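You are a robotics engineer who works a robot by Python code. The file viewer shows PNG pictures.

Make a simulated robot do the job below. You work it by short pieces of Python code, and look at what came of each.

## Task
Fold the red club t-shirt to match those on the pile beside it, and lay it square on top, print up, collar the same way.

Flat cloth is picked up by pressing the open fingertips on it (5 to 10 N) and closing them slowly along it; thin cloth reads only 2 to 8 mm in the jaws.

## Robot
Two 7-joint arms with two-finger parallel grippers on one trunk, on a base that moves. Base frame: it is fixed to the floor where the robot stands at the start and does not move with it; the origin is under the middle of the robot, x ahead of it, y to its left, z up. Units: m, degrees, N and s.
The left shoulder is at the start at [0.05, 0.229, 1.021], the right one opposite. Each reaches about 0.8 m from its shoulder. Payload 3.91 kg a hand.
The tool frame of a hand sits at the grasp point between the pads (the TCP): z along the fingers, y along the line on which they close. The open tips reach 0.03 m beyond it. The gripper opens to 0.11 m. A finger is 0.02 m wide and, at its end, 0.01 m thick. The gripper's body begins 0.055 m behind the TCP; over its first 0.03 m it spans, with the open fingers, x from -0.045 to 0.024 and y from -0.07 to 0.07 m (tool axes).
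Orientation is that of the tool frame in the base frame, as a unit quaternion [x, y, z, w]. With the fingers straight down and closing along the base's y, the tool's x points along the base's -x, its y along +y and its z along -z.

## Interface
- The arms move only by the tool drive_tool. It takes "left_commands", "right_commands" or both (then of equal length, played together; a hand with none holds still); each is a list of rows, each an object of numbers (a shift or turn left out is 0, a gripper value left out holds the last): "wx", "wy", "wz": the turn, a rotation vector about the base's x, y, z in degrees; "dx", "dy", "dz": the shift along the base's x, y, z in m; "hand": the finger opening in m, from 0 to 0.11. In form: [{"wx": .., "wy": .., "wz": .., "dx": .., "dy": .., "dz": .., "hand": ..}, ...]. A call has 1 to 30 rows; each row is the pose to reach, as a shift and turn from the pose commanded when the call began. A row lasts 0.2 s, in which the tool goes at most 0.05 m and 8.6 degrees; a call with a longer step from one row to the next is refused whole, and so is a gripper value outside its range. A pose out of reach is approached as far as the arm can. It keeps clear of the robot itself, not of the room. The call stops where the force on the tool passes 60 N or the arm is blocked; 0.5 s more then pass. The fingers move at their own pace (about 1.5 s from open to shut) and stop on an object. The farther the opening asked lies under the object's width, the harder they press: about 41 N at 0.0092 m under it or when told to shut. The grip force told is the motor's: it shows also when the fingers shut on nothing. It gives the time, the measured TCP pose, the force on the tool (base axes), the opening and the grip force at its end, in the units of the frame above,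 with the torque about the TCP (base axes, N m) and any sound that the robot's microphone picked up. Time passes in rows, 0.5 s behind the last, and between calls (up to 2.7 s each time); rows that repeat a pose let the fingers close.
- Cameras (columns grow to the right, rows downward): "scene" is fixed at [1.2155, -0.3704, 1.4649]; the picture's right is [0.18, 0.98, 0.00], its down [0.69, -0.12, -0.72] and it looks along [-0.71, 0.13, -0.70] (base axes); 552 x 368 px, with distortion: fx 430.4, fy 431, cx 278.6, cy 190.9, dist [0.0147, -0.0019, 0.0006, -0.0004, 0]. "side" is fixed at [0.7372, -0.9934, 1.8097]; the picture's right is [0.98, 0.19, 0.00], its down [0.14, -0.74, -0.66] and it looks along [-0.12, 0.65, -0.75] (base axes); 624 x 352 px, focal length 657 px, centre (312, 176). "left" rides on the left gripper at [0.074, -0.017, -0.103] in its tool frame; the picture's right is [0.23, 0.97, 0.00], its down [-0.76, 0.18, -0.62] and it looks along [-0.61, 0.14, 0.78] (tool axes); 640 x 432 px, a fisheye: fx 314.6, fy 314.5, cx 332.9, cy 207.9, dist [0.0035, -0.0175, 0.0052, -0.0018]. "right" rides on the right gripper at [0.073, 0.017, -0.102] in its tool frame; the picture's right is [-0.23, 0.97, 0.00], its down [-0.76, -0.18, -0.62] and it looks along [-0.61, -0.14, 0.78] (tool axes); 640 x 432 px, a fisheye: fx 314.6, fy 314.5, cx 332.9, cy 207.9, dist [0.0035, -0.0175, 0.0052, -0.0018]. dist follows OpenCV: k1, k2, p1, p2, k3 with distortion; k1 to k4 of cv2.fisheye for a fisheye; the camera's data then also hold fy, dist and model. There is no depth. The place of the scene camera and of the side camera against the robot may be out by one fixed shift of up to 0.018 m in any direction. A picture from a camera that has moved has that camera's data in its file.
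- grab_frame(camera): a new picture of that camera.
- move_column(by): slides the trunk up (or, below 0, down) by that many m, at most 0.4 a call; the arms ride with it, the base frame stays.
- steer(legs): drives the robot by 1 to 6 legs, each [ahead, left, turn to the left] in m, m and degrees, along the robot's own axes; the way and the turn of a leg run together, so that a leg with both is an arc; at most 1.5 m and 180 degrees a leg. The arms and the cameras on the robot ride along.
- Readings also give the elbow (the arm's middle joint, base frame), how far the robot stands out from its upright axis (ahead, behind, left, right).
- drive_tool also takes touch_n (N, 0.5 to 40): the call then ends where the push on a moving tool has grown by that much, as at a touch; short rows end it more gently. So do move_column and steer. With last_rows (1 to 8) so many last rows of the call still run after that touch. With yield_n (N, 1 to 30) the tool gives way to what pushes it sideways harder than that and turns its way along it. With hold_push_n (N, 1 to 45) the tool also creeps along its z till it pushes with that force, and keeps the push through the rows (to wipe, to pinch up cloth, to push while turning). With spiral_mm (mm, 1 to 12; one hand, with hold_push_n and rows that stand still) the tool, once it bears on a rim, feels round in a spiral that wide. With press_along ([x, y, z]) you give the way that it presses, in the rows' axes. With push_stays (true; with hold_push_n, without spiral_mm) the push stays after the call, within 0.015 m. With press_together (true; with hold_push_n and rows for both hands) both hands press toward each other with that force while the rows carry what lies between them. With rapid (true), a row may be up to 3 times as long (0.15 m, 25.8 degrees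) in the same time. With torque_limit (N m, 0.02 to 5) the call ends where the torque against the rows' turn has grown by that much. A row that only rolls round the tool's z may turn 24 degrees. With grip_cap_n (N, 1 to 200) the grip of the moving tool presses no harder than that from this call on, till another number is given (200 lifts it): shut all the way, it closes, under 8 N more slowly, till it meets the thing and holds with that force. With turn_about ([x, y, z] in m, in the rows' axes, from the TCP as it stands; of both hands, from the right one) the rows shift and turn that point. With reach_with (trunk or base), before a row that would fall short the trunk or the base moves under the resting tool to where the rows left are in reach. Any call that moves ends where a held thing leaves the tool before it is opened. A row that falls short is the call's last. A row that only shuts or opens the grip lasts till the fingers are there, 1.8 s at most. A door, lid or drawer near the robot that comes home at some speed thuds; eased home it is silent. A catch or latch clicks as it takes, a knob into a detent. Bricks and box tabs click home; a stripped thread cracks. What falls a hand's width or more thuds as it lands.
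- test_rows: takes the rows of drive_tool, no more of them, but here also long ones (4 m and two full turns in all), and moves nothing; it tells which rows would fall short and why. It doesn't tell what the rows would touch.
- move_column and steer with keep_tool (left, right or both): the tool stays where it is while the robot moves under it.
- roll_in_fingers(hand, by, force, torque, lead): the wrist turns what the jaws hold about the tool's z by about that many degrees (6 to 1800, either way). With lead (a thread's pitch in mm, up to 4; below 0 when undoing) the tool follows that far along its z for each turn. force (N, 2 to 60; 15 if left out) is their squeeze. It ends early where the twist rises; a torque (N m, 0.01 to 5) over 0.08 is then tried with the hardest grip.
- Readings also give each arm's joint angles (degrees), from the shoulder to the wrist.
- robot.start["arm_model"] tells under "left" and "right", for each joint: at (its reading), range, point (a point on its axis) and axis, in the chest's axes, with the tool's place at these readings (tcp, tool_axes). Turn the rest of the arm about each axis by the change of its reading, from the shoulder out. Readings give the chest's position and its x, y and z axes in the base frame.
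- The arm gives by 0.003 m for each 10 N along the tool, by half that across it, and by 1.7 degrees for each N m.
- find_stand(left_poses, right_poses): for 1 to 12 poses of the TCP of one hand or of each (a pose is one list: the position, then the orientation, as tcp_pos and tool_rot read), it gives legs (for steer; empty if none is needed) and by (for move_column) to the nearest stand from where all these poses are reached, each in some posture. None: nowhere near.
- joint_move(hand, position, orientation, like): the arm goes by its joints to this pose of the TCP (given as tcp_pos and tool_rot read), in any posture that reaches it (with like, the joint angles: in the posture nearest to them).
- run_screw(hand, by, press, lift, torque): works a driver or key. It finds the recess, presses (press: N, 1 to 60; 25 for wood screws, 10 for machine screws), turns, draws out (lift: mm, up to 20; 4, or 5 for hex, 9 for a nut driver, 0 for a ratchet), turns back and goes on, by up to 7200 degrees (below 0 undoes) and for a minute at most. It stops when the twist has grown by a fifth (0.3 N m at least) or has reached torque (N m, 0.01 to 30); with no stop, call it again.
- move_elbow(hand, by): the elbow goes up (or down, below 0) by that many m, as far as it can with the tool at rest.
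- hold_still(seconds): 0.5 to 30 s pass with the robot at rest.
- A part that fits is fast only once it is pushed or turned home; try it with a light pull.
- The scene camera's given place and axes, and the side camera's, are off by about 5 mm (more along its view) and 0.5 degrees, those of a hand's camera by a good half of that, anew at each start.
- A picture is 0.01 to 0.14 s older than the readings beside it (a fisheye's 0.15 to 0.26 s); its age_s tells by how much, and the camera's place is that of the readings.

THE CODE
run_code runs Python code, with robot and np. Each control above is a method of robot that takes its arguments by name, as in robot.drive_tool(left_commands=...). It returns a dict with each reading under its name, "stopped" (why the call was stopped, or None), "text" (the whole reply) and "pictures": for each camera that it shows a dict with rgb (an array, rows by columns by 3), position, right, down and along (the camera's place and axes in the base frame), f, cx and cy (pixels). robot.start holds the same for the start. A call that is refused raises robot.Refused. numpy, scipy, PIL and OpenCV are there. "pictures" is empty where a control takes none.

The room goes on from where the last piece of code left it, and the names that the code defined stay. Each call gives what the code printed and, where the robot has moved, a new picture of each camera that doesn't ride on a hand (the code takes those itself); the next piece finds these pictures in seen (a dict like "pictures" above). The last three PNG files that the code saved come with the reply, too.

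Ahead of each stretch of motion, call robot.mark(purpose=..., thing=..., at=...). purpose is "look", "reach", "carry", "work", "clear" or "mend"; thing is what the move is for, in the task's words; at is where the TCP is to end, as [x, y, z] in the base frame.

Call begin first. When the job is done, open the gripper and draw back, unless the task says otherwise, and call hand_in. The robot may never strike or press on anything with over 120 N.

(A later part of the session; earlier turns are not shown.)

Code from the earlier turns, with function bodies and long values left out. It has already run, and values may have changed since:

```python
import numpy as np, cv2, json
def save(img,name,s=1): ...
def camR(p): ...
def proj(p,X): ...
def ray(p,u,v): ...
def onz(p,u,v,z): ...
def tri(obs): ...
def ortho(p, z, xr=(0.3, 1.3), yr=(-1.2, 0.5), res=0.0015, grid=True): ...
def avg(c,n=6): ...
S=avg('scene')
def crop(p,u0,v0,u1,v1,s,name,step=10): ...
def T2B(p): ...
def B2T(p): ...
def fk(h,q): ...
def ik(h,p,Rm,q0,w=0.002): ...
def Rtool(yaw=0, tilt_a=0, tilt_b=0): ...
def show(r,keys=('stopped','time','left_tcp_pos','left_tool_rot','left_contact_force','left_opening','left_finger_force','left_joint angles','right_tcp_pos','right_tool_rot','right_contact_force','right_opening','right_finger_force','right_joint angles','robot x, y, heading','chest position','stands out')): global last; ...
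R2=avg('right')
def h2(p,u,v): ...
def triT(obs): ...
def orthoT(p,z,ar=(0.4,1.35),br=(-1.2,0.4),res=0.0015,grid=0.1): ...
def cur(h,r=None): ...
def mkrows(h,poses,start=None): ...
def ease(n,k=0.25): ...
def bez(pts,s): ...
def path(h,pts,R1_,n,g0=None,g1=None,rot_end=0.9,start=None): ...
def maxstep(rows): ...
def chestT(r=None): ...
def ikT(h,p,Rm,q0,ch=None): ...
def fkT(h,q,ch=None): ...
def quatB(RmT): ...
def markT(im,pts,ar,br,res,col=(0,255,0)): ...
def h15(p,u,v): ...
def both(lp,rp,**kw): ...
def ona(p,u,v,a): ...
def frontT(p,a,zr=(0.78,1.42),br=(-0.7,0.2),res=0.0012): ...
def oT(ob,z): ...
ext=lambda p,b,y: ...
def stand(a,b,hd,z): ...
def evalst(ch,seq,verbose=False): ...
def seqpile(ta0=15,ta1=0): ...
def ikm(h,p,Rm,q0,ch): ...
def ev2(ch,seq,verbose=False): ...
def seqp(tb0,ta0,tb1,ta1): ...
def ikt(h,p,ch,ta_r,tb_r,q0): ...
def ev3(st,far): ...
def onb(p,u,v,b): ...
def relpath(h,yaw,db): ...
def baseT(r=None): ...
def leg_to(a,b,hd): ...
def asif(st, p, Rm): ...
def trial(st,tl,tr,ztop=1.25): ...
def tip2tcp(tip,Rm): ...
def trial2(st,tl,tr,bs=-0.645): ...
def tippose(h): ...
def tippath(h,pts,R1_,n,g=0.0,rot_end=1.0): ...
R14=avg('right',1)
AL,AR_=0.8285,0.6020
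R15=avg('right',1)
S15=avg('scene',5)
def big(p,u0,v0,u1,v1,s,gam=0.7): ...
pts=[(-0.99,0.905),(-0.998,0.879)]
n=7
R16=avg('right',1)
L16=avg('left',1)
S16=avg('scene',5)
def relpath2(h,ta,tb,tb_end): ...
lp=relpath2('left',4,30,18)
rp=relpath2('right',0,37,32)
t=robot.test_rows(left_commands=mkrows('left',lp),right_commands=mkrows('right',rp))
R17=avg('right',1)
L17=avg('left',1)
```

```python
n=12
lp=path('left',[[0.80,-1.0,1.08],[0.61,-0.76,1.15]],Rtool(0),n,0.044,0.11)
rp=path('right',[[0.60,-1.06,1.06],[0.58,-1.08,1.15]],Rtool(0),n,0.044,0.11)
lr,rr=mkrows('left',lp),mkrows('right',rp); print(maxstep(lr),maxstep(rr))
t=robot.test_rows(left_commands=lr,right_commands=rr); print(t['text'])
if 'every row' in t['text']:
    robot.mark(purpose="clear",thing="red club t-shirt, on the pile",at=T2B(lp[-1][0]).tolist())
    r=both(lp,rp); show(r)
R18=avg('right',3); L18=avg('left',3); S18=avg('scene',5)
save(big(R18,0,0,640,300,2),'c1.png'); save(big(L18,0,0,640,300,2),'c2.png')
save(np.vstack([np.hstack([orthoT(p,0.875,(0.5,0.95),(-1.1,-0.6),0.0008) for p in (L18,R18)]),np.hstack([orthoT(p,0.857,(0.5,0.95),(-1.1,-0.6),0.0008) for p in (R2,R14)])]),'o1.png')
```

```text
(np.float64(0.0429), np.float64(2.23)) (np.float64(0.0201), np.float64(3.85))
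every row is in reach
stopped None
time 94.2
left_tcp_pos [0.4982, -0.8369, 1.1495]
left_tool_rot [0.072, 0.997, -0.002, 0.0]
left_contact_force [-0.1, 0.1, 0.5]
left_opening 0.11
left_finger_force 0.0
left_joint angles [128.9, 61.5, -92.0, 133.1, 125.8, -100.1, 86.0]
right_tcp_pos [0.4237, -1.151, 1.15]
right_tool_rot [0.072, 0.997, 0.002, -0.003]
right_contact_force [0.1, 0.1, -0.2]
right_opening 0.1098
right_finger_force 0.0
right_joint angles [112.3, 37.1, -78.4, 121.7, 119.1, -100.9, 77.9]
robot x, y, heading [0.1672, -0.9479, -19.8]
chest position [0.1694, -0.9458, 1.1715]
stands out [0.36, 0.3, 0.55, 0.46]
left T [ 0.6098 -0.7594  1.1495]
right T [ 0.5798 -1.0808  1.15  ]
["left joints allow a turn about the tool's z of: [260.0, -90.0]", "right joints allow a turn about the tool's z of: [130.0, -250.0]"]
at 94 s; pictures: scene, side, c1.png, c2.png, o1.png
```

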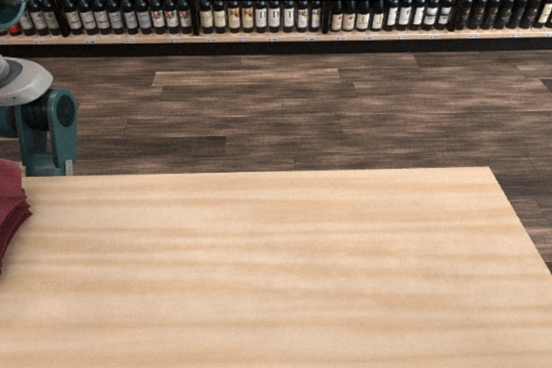

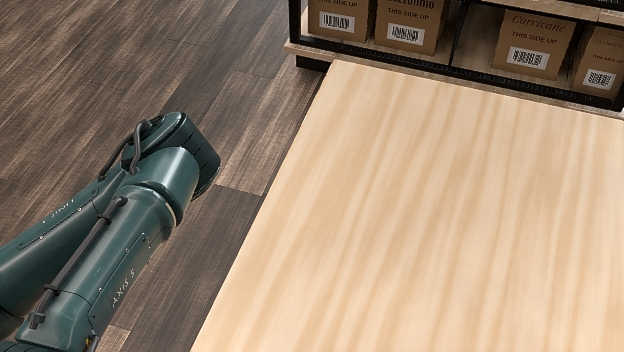

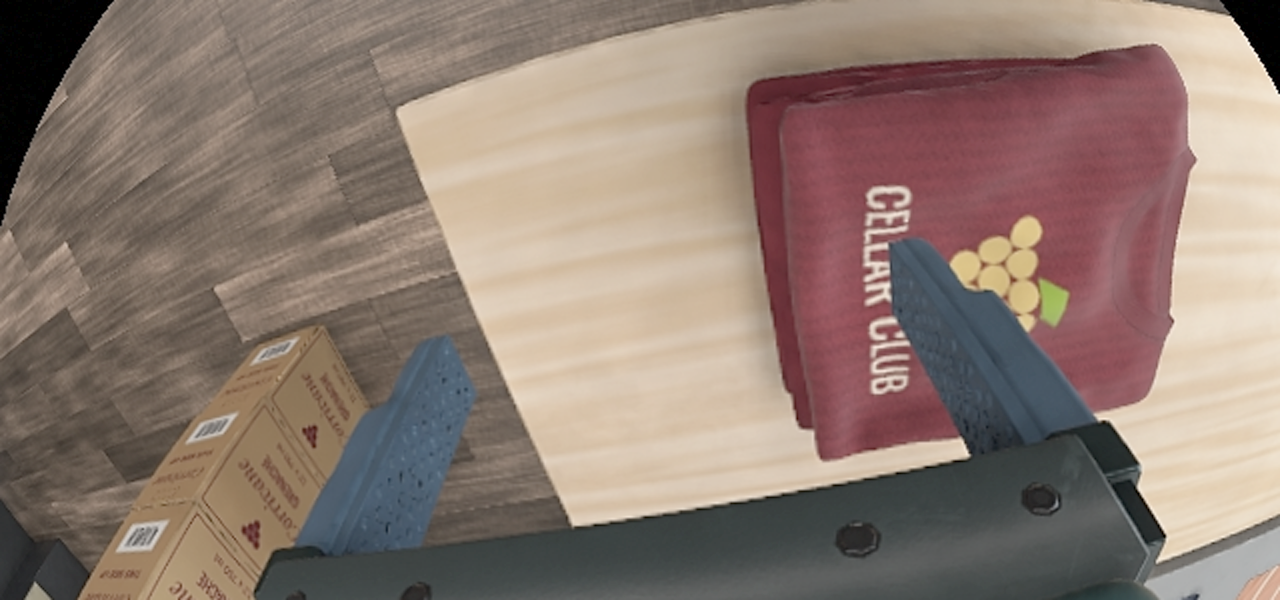

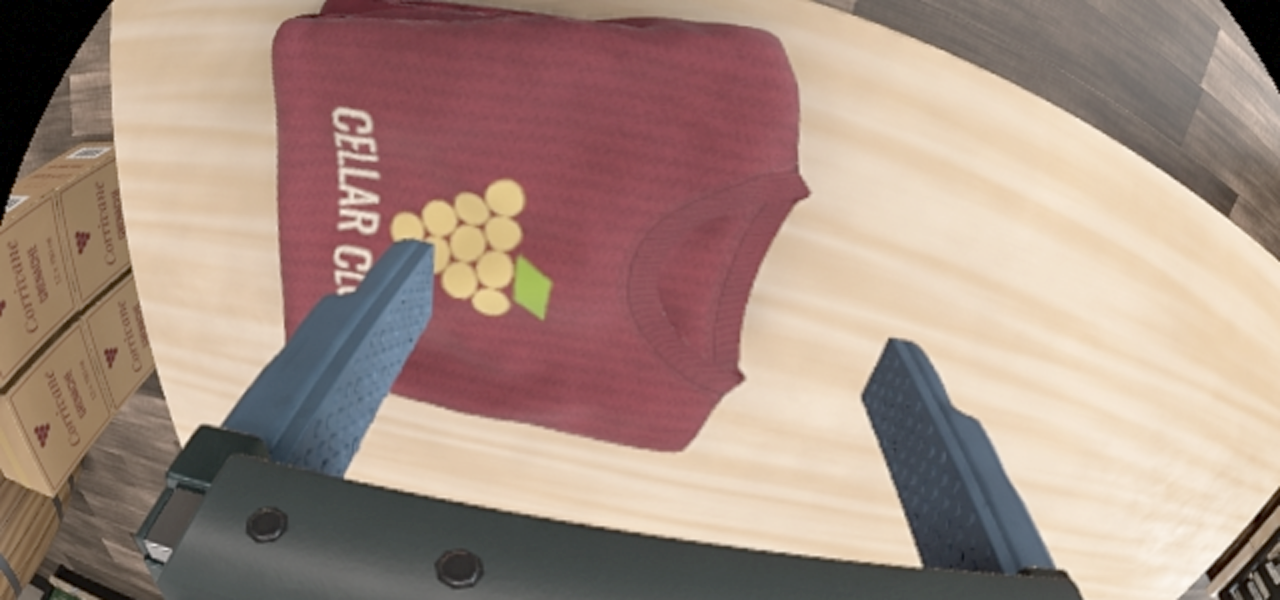

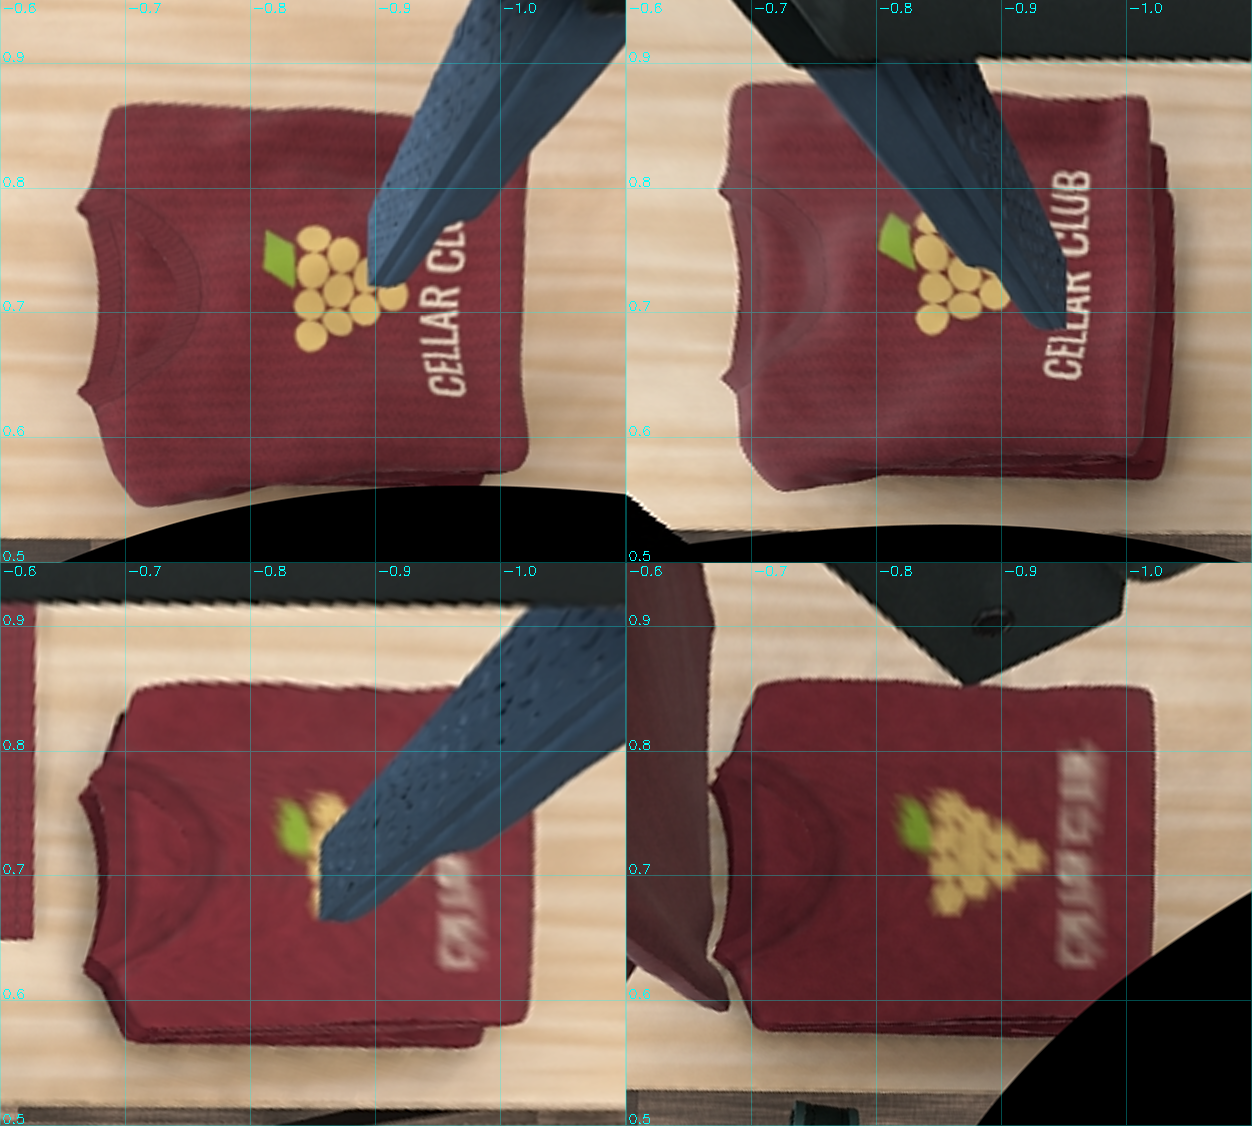

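```python
for n_,ob in dict(near_shoulder=[h2(R18,1158,46),h2(L18,772,33)],far_shoulder=[h2(R18,1147,399),h2(L18,685,449)],collar_near=[h2(R18,1195,160),h2(L18,810,194)],collar_far=[h2(R18,1174,322),h2(L18,745,378)],crease_near=[h2(R18,786,109),h2(L18,280,25)],leaf=[h2(R18,1053,302),h2(L18,533,288)],grape=[h2(R18,1026,232),h2(L18,505,198)],C=[h2(R18,888,187),h2(L18,352,109)]).items(): print(n_,triT(ob))
print('crease far',triT([h2(R18,821,459),(L17,541/1.8,(795-540)/1.8)]))
save(big(R18,360,0,620,120,5,0.6),'c1.png'); save(big(L18,120,0,420,120,4,0.6),'c2.png')
save(np.hstack([big(S,0,145,70,295,6),big(S18,0,145,70,295,6)]),'c3.png')
```

```text
near_shoulder (array([ 0.5528, -0.7128,  0.8649]), [array([ 0.5, -4.6]), array([-2.7,  5.3])])
far_shoulder (array([ 0.8722, -0.6869,  0.8737]), [array([-0.2, -4.4]), array([-1.6,  4.8])])
collar_near (array([ 0.6492, -0.6555,  0.8531]), [array([ 0.2, -3.9]), array([-2. ,  4.4])])
collar_far (array([ 0.8049, -0.6546,  0.8544]), [array([-0.1, -4. ]), array([-1.6,  4.5])])
crease_near (array([ 0.5804, -1.0083,  0.89  ]), [array([-0.1, -3.2]), array([-0.9,  2.9])])
leaf (array([ 0.7447, -0.8223,  0.8836]), [array([-0.1, -3.8]), array([-1.4,  4.1])])
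grape (array([ 0.6857, -0.8484,  0.8807]), [array([-0.1, -4.1]), array([-1.5,  4.3])])
C (array([ 0.6365, -0.9526,  0.8894]), [array([-0.1, -4.8]), array([-1.5,  4.7])])
crease far (array([ 0.8529, -1.0191,  0.89  ]), [array([-1.4, -1. ]), array([2.8, 2.8])])
at 94 s; pictures: c1.png, c2.png, c3.png
```

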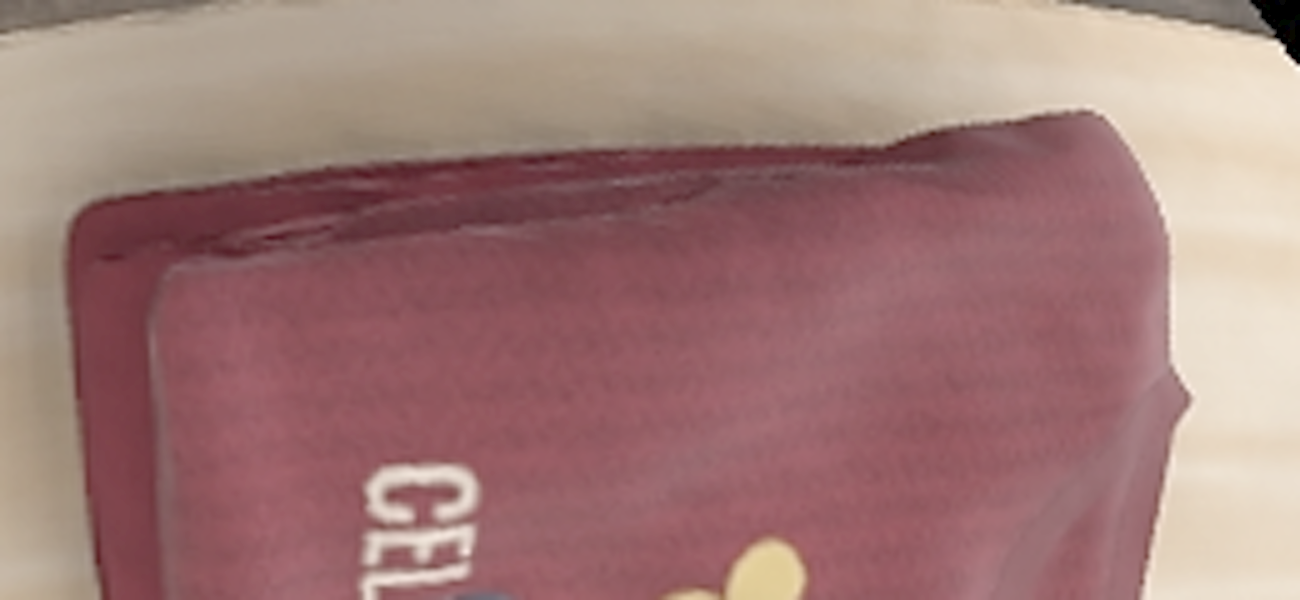

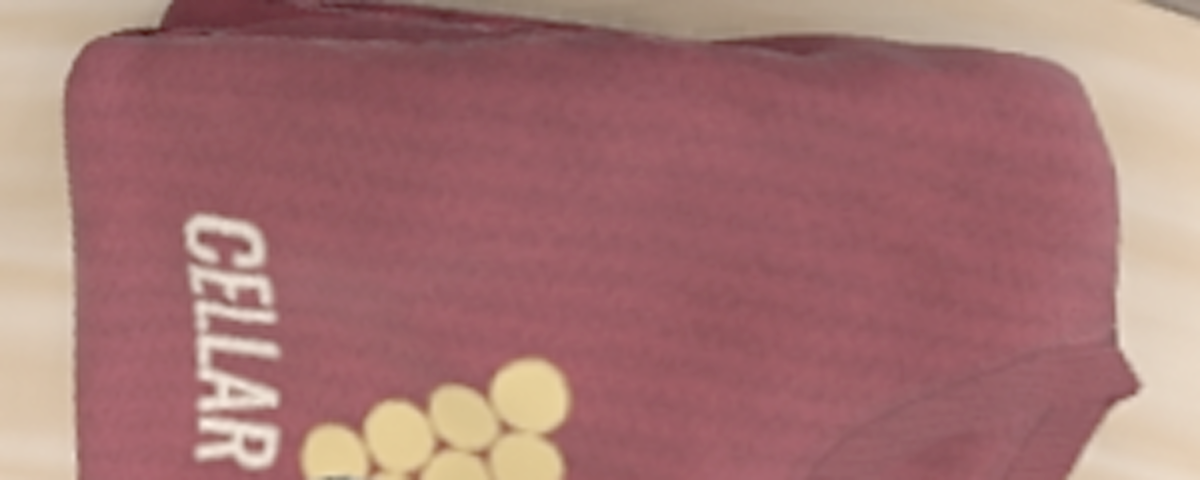

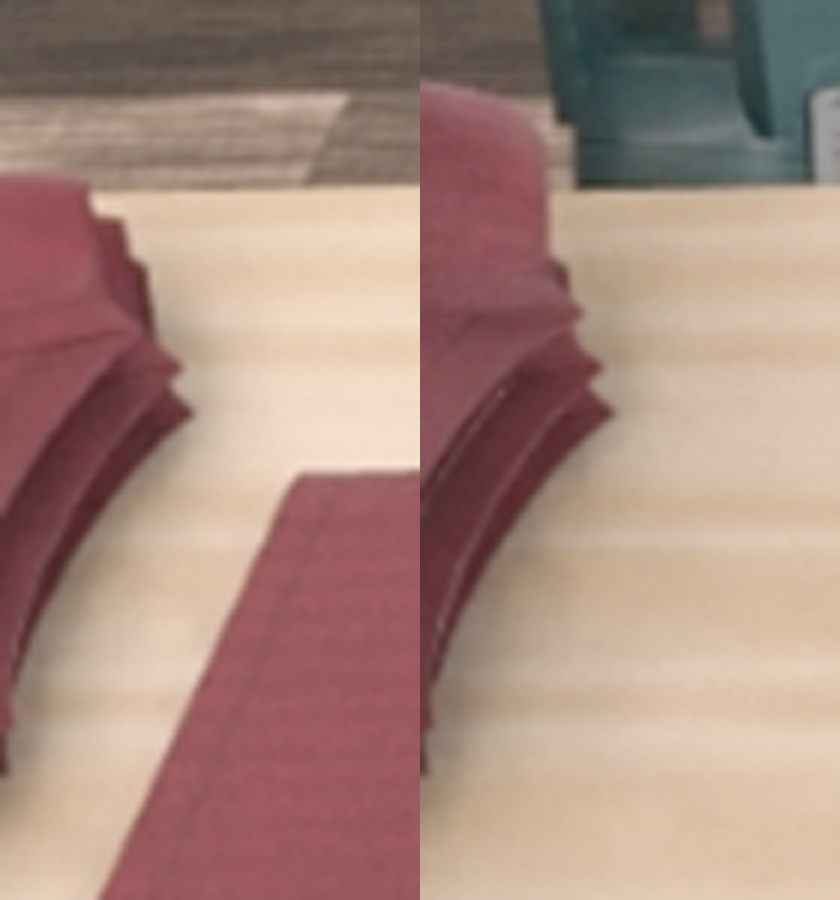

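Request:
hand_in()

```text
Handed in.
```

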